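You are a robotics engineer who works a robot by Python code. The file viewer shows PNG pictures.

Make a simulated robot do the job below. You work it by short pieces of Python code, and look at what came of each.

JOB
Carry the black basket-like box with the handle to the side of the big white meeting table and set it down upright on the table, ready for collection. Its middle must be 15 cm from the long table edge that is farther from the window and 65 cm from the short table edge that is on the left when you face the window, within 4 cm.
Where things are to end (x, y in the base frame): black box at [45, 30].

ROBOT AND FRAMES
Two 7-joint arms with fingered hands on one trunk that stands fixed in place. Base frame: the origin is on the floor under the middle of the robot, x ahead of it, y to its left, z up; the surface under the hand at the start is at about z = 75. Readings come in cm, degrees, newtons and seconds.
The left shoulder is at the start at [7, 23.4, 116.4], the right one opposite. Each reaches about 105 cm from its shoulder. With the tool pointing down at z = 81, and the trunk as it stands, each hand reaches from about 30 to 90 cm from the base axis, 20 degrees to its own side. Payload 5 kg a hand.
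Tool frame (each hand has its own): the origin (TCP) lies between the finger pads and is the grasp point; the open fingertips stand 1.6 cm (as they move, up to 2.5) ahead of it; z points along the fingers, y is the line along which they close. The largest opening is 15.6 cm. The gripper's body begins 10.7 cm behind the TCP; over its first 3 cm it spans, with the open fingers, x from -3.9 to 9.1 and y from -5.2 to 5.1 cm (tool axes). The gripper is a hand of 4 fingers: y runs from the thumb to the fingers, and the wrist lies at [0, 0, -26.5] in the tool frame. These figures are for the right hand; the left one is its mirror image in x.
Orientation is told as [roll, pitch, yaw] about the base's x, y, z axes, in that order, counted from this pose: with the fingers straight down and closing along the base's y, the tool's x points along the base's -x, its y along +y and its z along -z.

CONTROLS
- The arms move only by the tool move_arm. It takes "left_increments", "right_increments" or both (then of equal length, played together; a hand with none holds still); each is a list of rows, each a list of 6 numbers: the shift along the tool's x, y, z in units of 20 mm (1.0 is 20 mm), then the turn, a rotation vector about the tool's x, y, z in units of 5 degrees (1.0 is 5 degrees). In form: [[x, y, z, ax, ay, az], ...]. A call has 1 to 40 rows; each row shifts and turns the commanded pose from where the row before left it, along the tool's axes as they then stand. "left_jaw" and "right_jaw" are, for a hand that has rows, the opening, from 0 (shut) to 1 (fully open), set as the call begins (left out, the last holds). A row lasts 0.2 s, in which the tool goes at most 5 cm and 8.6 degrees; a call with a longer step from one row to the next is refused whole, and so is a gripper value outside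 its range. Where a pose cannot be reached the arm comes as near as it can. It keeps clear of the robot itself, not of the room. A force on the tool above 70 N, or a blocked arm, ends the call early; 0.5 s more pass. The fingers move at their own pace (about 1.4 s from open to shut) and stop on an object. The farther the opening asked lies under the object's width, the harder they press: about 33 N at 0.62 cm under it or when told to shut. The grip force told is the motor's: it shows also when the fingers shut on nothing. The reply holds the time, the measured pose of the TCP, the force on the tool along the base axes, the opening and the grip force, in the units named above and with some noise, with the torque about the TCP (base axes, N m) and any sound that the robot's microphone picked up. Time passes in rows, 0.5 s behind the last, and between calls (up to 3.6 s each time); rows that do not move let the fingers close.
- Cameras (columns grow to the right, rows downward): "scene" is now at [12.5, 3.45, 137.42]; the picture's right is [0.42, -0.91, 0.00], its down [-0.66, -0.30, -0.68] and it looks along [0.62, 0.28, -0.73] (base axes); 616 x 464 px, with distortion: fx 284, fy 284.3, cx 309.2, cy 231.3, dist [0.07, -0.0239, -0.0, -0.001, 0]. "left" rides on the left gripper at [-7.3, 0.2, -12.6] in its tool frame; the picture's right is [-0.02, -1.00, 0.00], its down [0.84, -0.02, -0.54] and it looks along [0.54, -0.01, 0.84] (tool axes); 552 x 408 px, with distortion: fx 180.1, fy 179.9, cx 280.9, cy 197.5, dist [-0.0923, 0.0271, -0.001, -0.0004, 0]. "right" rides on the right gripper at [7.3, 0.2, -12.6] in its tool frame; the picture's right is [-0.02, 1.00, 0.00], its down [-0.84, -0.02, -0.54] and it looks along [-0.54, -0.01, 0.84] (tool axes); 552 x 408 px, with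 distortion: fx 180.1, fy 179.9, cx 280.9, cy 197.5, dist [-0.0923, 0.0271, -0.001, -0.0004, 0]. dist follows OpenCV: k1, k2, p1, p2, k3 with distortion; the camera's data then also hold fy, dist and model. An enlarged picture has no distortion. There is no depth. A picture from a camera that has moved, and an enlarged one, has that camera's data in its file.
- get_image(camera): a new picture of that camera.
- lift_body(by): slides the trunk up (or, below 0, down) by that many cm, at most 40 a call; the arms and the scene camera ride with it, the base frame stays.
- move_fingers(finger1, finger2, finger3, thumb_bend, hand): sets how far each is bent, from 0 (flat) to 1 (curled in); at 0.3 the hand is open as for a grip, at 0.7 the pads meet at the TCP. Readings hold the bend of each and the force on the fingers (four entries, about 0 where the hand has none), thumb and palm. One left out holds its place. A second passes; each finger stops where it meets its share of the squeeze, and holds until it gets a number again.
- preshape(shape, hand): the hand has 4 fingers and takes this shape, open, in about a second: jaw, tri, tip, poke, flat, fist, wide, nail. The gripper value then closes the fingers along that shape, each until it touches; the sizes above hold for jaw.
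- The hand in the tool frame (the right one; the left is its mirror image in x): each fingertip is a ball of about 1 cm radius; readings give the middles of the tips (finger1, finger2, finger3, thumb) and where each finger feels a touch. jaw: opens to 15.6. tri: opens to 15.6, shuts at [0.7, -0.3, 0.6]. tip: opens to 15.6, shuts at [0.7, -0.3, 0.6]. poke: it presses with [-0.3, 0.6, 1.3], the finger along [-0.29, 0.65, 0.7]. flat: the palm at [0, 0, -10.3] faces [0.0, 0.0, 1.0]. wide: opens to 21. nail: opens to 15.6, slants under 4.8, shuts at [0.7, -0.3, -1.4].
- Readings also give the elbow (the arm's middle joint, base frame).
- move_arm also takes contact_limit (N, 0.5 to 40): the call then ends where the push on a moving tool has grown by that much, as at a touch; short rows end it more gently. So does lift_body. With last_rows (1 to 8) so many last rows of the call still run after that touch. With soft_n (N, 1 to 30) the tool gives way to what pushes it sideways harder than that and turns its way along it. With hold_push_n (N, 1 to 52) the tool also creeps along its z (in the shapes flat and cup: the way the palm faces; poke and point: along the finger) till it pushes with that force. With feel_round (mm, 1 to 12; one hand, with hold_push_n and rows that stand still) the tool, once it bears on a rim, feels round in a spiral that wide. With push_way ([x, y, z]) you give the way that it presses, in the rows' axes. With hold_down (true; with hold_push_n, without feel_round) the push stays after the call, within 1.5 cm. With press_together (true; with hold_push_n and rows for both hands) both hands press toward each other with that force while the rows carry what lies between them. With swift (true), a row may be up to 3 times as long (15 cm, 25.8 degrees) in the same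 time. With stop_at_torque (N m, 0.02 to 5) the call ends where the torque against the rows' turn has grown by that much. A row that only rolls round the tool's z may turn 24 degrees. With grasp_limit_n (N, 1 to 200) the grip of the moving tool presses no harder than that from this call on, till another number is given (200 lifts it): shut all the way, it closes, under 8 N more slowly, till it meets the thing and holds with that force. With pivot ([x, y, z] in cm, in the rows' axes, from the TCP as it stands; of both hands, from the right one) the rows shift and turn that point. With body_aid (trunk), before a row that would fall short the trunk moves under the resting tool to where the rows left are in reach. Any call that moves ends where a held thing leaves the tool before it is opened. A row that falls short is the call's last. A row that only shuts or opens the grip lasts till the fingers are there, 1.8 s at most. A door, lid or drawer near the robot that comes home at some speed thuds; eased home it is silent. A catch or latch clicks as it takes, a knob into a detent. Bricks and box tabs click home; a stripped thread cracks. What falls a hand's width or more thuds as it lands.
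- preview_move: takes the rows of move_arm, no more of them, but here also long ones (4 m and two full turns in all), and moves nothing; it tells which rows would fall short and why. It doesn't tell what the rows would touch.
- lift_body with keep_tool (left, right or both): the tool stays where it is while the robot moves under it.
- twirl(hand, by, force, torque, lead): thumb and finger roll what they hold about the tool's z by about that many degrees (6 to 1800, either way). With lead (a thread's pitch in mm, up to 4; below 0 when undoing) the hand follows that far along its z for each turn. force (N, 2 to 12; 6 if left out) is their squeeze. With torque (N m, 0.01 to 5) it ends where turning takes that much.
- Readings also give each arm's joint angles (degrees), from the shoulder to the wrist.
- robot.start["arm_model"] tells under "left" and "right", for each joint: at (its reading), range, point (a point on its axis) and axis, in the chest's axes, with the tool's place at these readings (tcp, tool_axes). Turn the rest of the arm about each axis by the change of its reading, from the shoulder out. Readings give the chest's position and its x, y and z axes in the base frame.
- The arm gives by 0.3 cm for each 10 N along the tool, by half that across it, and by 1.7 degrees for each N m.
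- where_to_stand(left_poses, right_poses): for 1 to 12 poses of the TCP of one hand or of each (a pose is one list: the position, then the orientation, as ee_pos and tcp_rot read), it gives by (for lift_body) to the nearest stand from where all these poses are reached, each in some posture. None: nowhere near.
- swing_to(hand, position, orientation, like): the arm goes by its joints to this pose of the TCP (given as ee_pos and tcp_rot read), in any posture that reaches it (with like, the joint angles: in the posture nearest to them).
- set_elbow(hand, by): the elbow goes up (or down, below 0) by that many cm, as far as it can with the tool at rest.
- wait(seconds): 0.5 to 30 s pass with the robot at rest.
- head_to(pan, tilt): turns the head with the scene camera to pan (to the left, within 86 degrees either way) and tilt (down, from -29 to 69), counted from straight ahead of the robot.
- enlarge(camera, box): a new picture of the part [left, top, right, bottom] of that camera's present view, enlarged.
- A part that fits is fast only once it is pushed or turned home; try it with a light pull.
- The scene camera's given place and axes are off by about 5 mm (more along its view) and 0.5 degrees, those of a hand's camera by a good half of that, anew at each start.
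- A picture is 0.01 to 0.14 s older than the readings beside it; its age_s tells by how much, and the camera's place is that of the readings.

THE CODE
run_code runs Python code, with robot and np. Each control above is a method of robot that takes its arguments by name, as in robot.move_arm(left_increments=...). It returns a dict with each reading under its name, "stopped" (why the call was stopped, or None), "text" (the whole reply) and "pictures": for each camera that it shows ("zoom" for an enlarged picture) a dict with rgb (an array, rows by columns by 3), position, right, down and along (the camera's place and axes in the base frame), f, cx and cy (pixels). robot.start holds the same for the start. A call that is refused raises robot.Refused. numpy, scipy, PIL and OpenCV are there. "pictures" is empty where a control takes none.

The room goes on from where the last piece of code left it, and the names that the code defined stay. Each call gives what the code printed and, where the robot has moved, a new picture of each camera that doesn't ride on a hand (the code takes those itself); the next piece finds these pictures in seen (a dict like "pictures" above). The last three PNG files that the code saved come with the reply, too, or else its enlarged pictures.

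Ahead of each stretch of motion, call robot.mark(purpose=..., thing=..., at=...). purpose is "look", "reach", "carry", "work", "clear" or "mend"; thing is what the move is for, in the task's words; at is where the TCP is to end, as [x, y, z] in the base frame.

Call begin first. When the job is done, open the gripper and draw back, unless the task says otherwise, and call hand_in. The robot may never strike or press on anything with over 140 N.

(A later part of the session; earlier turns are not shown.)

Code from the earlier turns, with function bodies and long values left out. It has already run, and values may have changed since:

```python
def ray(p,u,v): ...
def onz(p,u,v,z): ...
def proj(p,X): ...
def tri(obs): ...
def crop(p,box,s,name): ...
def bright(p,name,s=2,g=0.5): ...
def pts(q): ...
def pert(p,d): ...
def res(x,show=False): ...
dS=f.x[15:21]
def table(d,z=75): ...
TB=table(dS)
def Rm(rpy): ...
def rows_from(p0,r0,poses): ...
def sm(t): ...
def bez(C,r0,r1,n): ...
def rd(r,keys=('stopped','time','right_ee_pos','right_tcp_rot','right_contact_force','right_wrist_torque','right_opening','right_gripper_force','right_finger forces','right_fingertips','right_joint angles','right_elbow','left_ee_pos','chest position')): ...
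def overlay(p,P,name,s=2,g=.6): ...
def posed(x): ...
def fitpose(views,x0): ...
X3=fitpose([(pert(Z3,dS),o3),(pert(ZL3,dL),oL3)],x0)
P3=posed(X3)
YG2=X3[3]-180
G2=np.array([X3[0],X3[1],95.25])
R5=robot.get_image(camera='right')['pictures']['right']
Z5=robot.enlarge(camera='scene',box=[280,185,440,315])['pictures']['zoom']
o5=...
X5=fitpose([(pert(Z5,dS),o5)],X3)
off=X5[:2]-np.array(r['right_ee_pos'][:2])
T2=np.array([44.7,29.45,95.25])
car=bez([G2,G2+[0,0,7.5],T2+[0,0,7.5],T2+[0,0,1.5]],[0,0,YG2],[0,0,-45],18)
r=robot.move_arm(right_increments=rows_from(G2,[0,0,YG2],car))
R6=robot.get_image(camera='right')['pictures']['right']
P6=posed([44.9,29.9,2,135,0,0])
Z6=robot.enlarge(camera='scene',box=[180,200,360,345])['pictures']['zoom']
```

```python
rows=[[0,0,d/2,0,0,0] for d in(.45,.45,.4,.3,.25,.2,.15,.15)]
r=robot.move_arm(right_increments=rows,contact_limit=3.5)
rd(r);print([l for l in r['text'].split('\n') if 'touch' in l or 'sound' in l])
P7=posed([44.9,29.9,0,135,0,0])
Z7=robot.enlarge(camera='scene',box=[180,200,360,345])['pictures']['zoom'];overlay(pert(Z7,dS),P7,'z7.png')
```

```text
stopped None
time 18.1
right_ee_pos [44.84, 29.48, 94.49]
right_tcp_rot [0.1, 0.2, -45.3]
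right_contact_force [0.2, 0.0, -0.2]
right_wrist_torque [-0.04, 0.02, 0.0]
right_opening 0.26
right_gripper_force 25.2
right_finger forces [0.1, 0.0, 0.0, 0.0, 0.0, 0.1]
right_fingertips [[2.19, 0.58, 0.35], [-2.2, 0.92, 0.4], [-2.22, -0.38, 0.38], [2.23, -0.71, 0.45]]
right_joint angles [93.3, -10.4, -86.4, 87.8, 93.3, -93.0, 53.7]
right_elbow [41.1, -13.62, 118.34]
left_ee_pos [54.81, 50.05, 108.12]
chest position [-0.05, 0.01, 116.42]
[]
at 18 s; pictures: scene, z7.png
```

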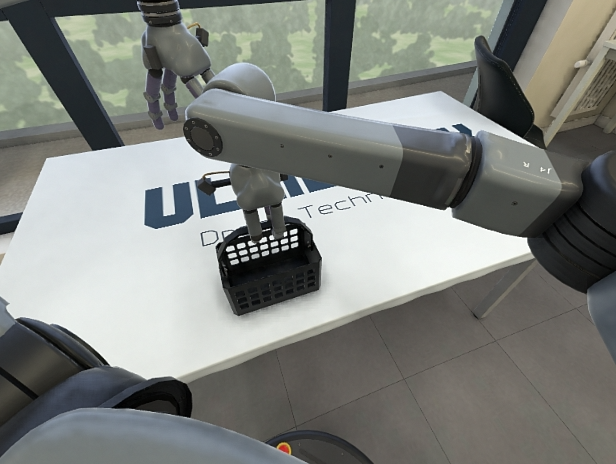

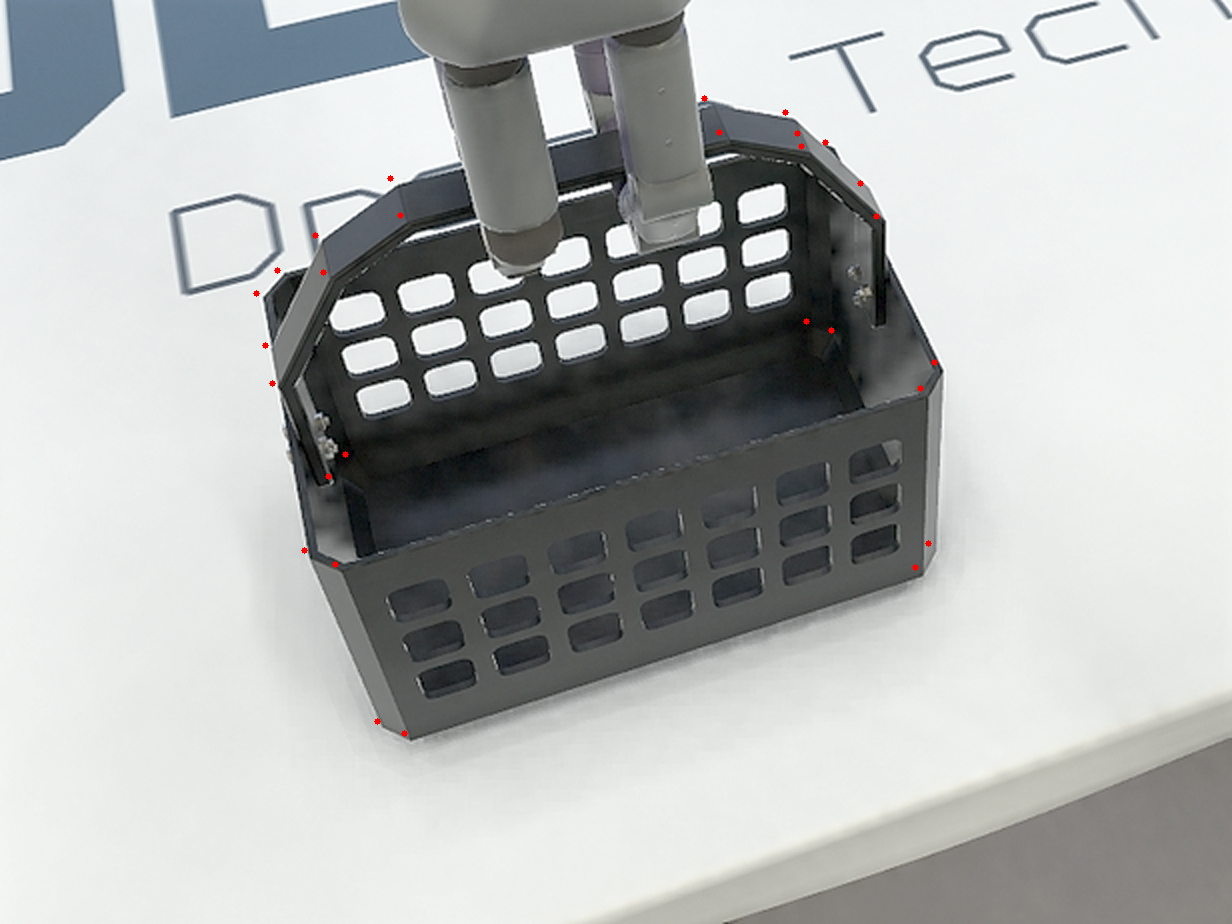

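```python
C=np.array([44.7,29.45,94.4]);E=np.array([48,15,106.])
robot.mark(purpose='clear',thing='black box with the handle',at=[float(v) for v in E])
r=robot.move_arm(right_increments=[[0]*6]*2,right_jaw=0.45)
rd(r,('stopped','right_opening','right_fingertips','right_contact_force','right_finger forces'))
if min(abs(t[1]) for t in r['right_fingertips'])>3.2:
    out=bez([C,C+[0,0,10],C+[0,0,11.6],E],[0,0,-45],[0,0,-45],11)
    r=robot.move_arm(right_increments=rows_from(C,[0,0,-45],out))
    rd(r);print([l for l in r['text'].split('\n') if 'touch' in l or 'sound' in l])
R8=robot.get_image(camera='right')['pictures']['right'];overlay(R8,P7,'r8.png')
Z8=robot.enlarge(camera='scene',box=[180,200,360,345])['pictures']['zoom'];bright(Z8,'z8.png')
```

```text
stopped None
right_opening 6.94
right_fingertips [[2.22, 4.49, 0.6], [-2.2, 4.36, 0.65], [-2.15, -4.4, 0.59], [2.18, -4.32, 0.62]]
right_contact_force [0.0, -0.7, -0.6]
right_finger forces [0.0, 0.0, 0.0, 0.0, 0.0, 0.0]
stopped None
time 22.3
right_ee_pos [47.88, 14.97, 106.01]
right_tcp_rot [0.0, 0.3, -44.8]
right_contact_force [0.2, -0.3, -0.3]
right_wrist_torque [0.0, 0.02, 0.0]
right_opening 6.94
right_gripper_force 0.1
right_finger forces [0.0, 0.1, 0.0, 0.0, 0.1, 0.1]
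right_fingertips [[2.22, 4.49, 0.6], [-2.2, 4.41, 0.7], [-2.15, -4.4, 0.59], [2.18, -4.32, 0.62]]
right_joint angles [100.8, 11.4, -78.2, 103.6, 103.9, -100.6, 49.4]
right_elbow [41.38, -27.14, 123.8]
left_ee_pos [54.8, 50.06, 108.12]
chest position [0.05, 0.02, 116.58]
[]
at 22 s; pictures: scene, r8.png, z8.png
```

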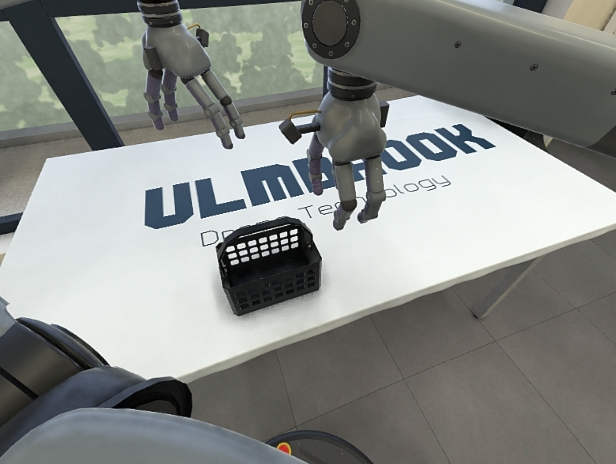

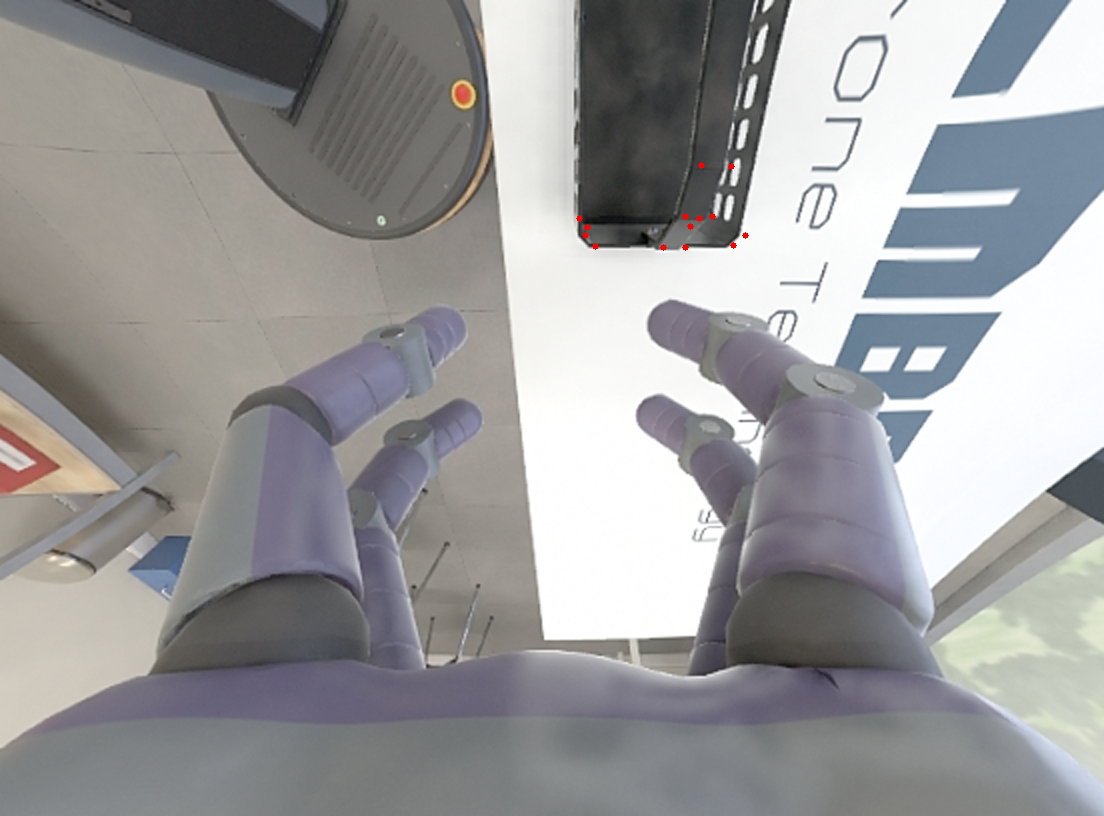

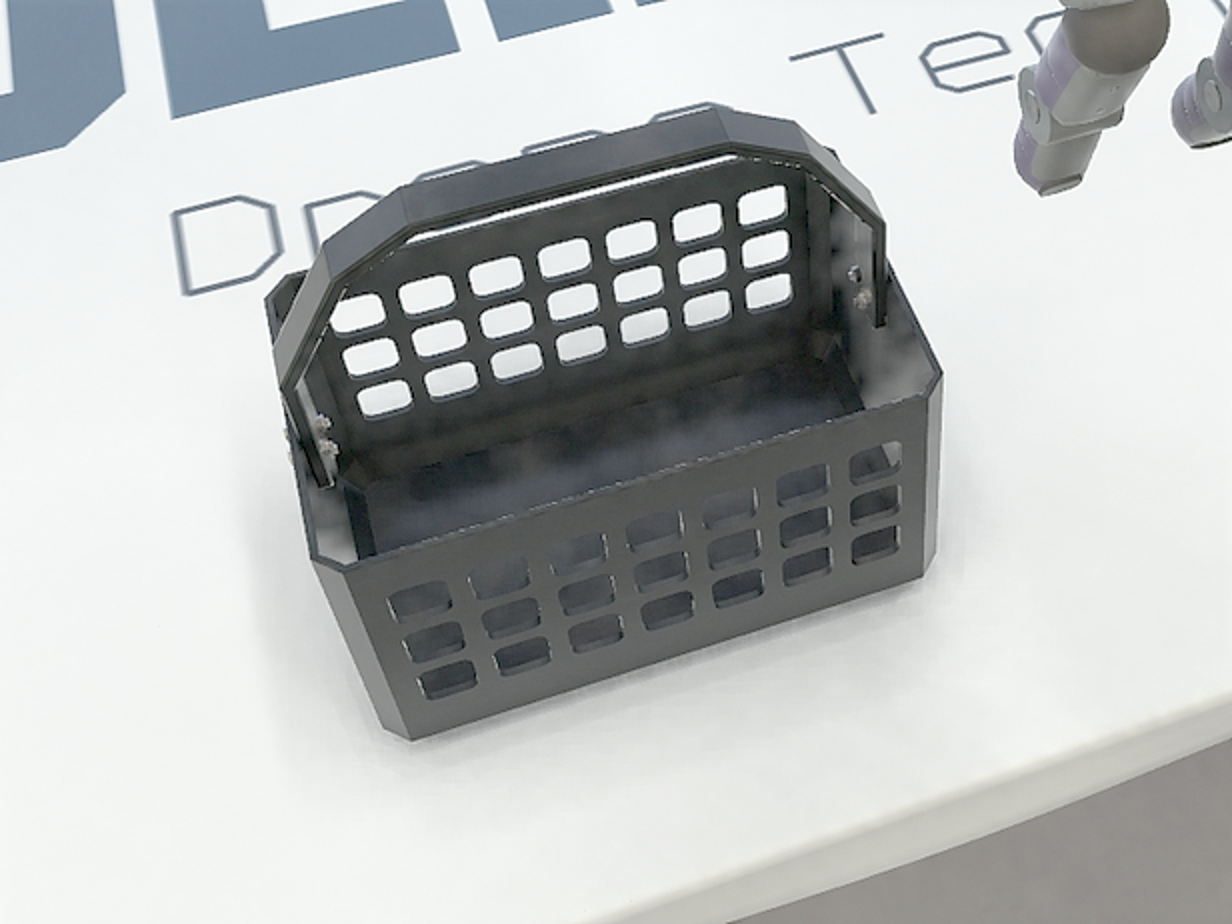

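```python
o8=dict(flbotL=(412,741),flbotS=(384,729),frbotL=(924,575),frbotS=(937,552),fltopL=(344,571),fltopS=(311,558),frtopL=(929,396),frtopS=(943,370),bltopS=(264,298),bltopL=(285,275),h1bl=(400,185),h1fl=(410,222),h1br=(714,104),h1fr=(729,139),h2bl=(325,242),h2fl=(333,279),h2br=(797,120),h2fr=(808,153))
X8=fitpose([(pert(Z8,dS),o8)],[45,30,0,135,0,0])
print('from long edge',TB[0][0]@X8[:2]-TB[0][1],'from left edge',TB[1][0]@X8[:2]-TB[1][1])
Z9=robot.enlarge(camera='scene',box=[180,200,360,345])['pictures']['zoom'];overlay(pert(Z9,dS),posed(X8),'z9.png')
```

```text
pose [ 44.76  29.48   0.05 134.83   0.04   0.16] rms 0.42529541922671693 max 1.4250987770988672
from long edge 14.764014846740565 from left edge 65.22403133250059
at 22 s; pictures: z9.png
```

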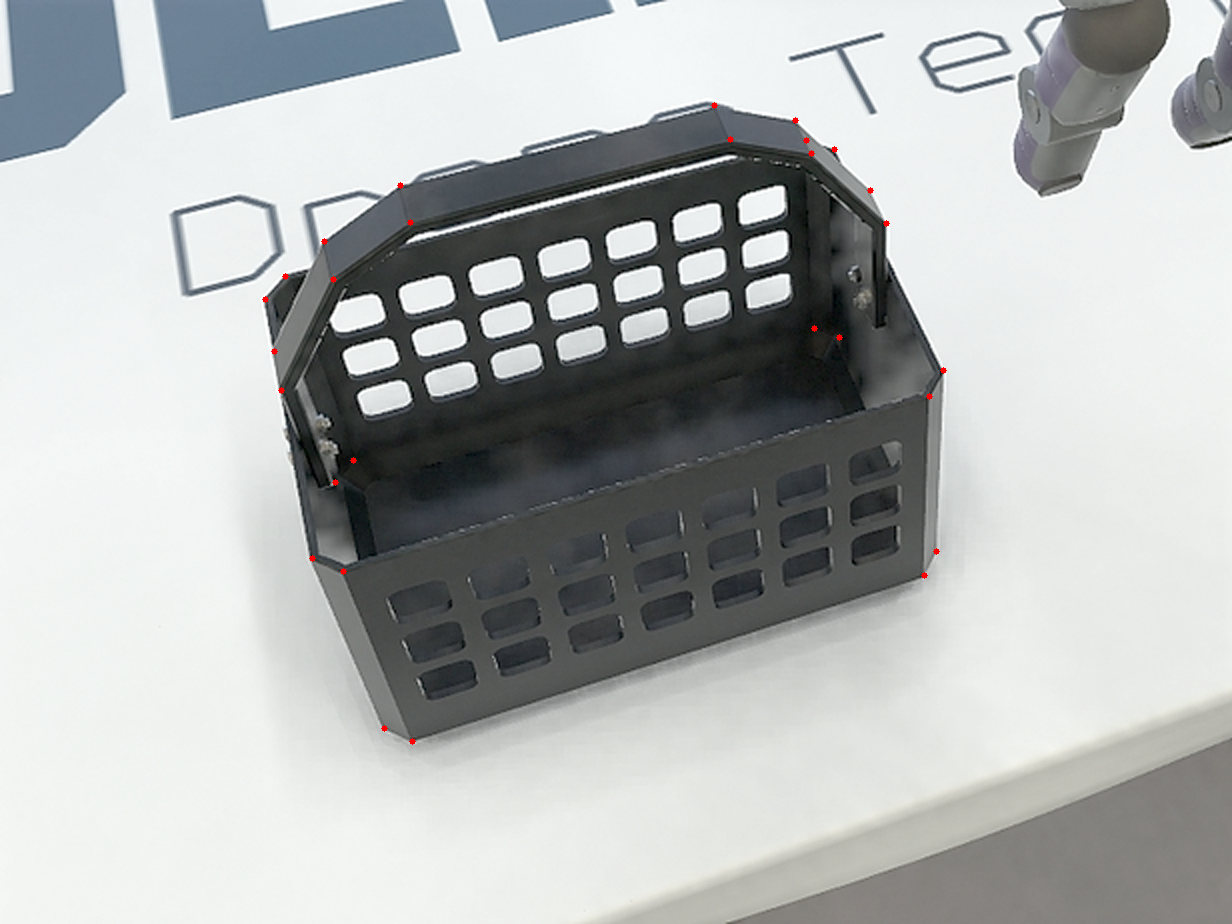

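Request:
hand_in()

```text
Handed in.
```

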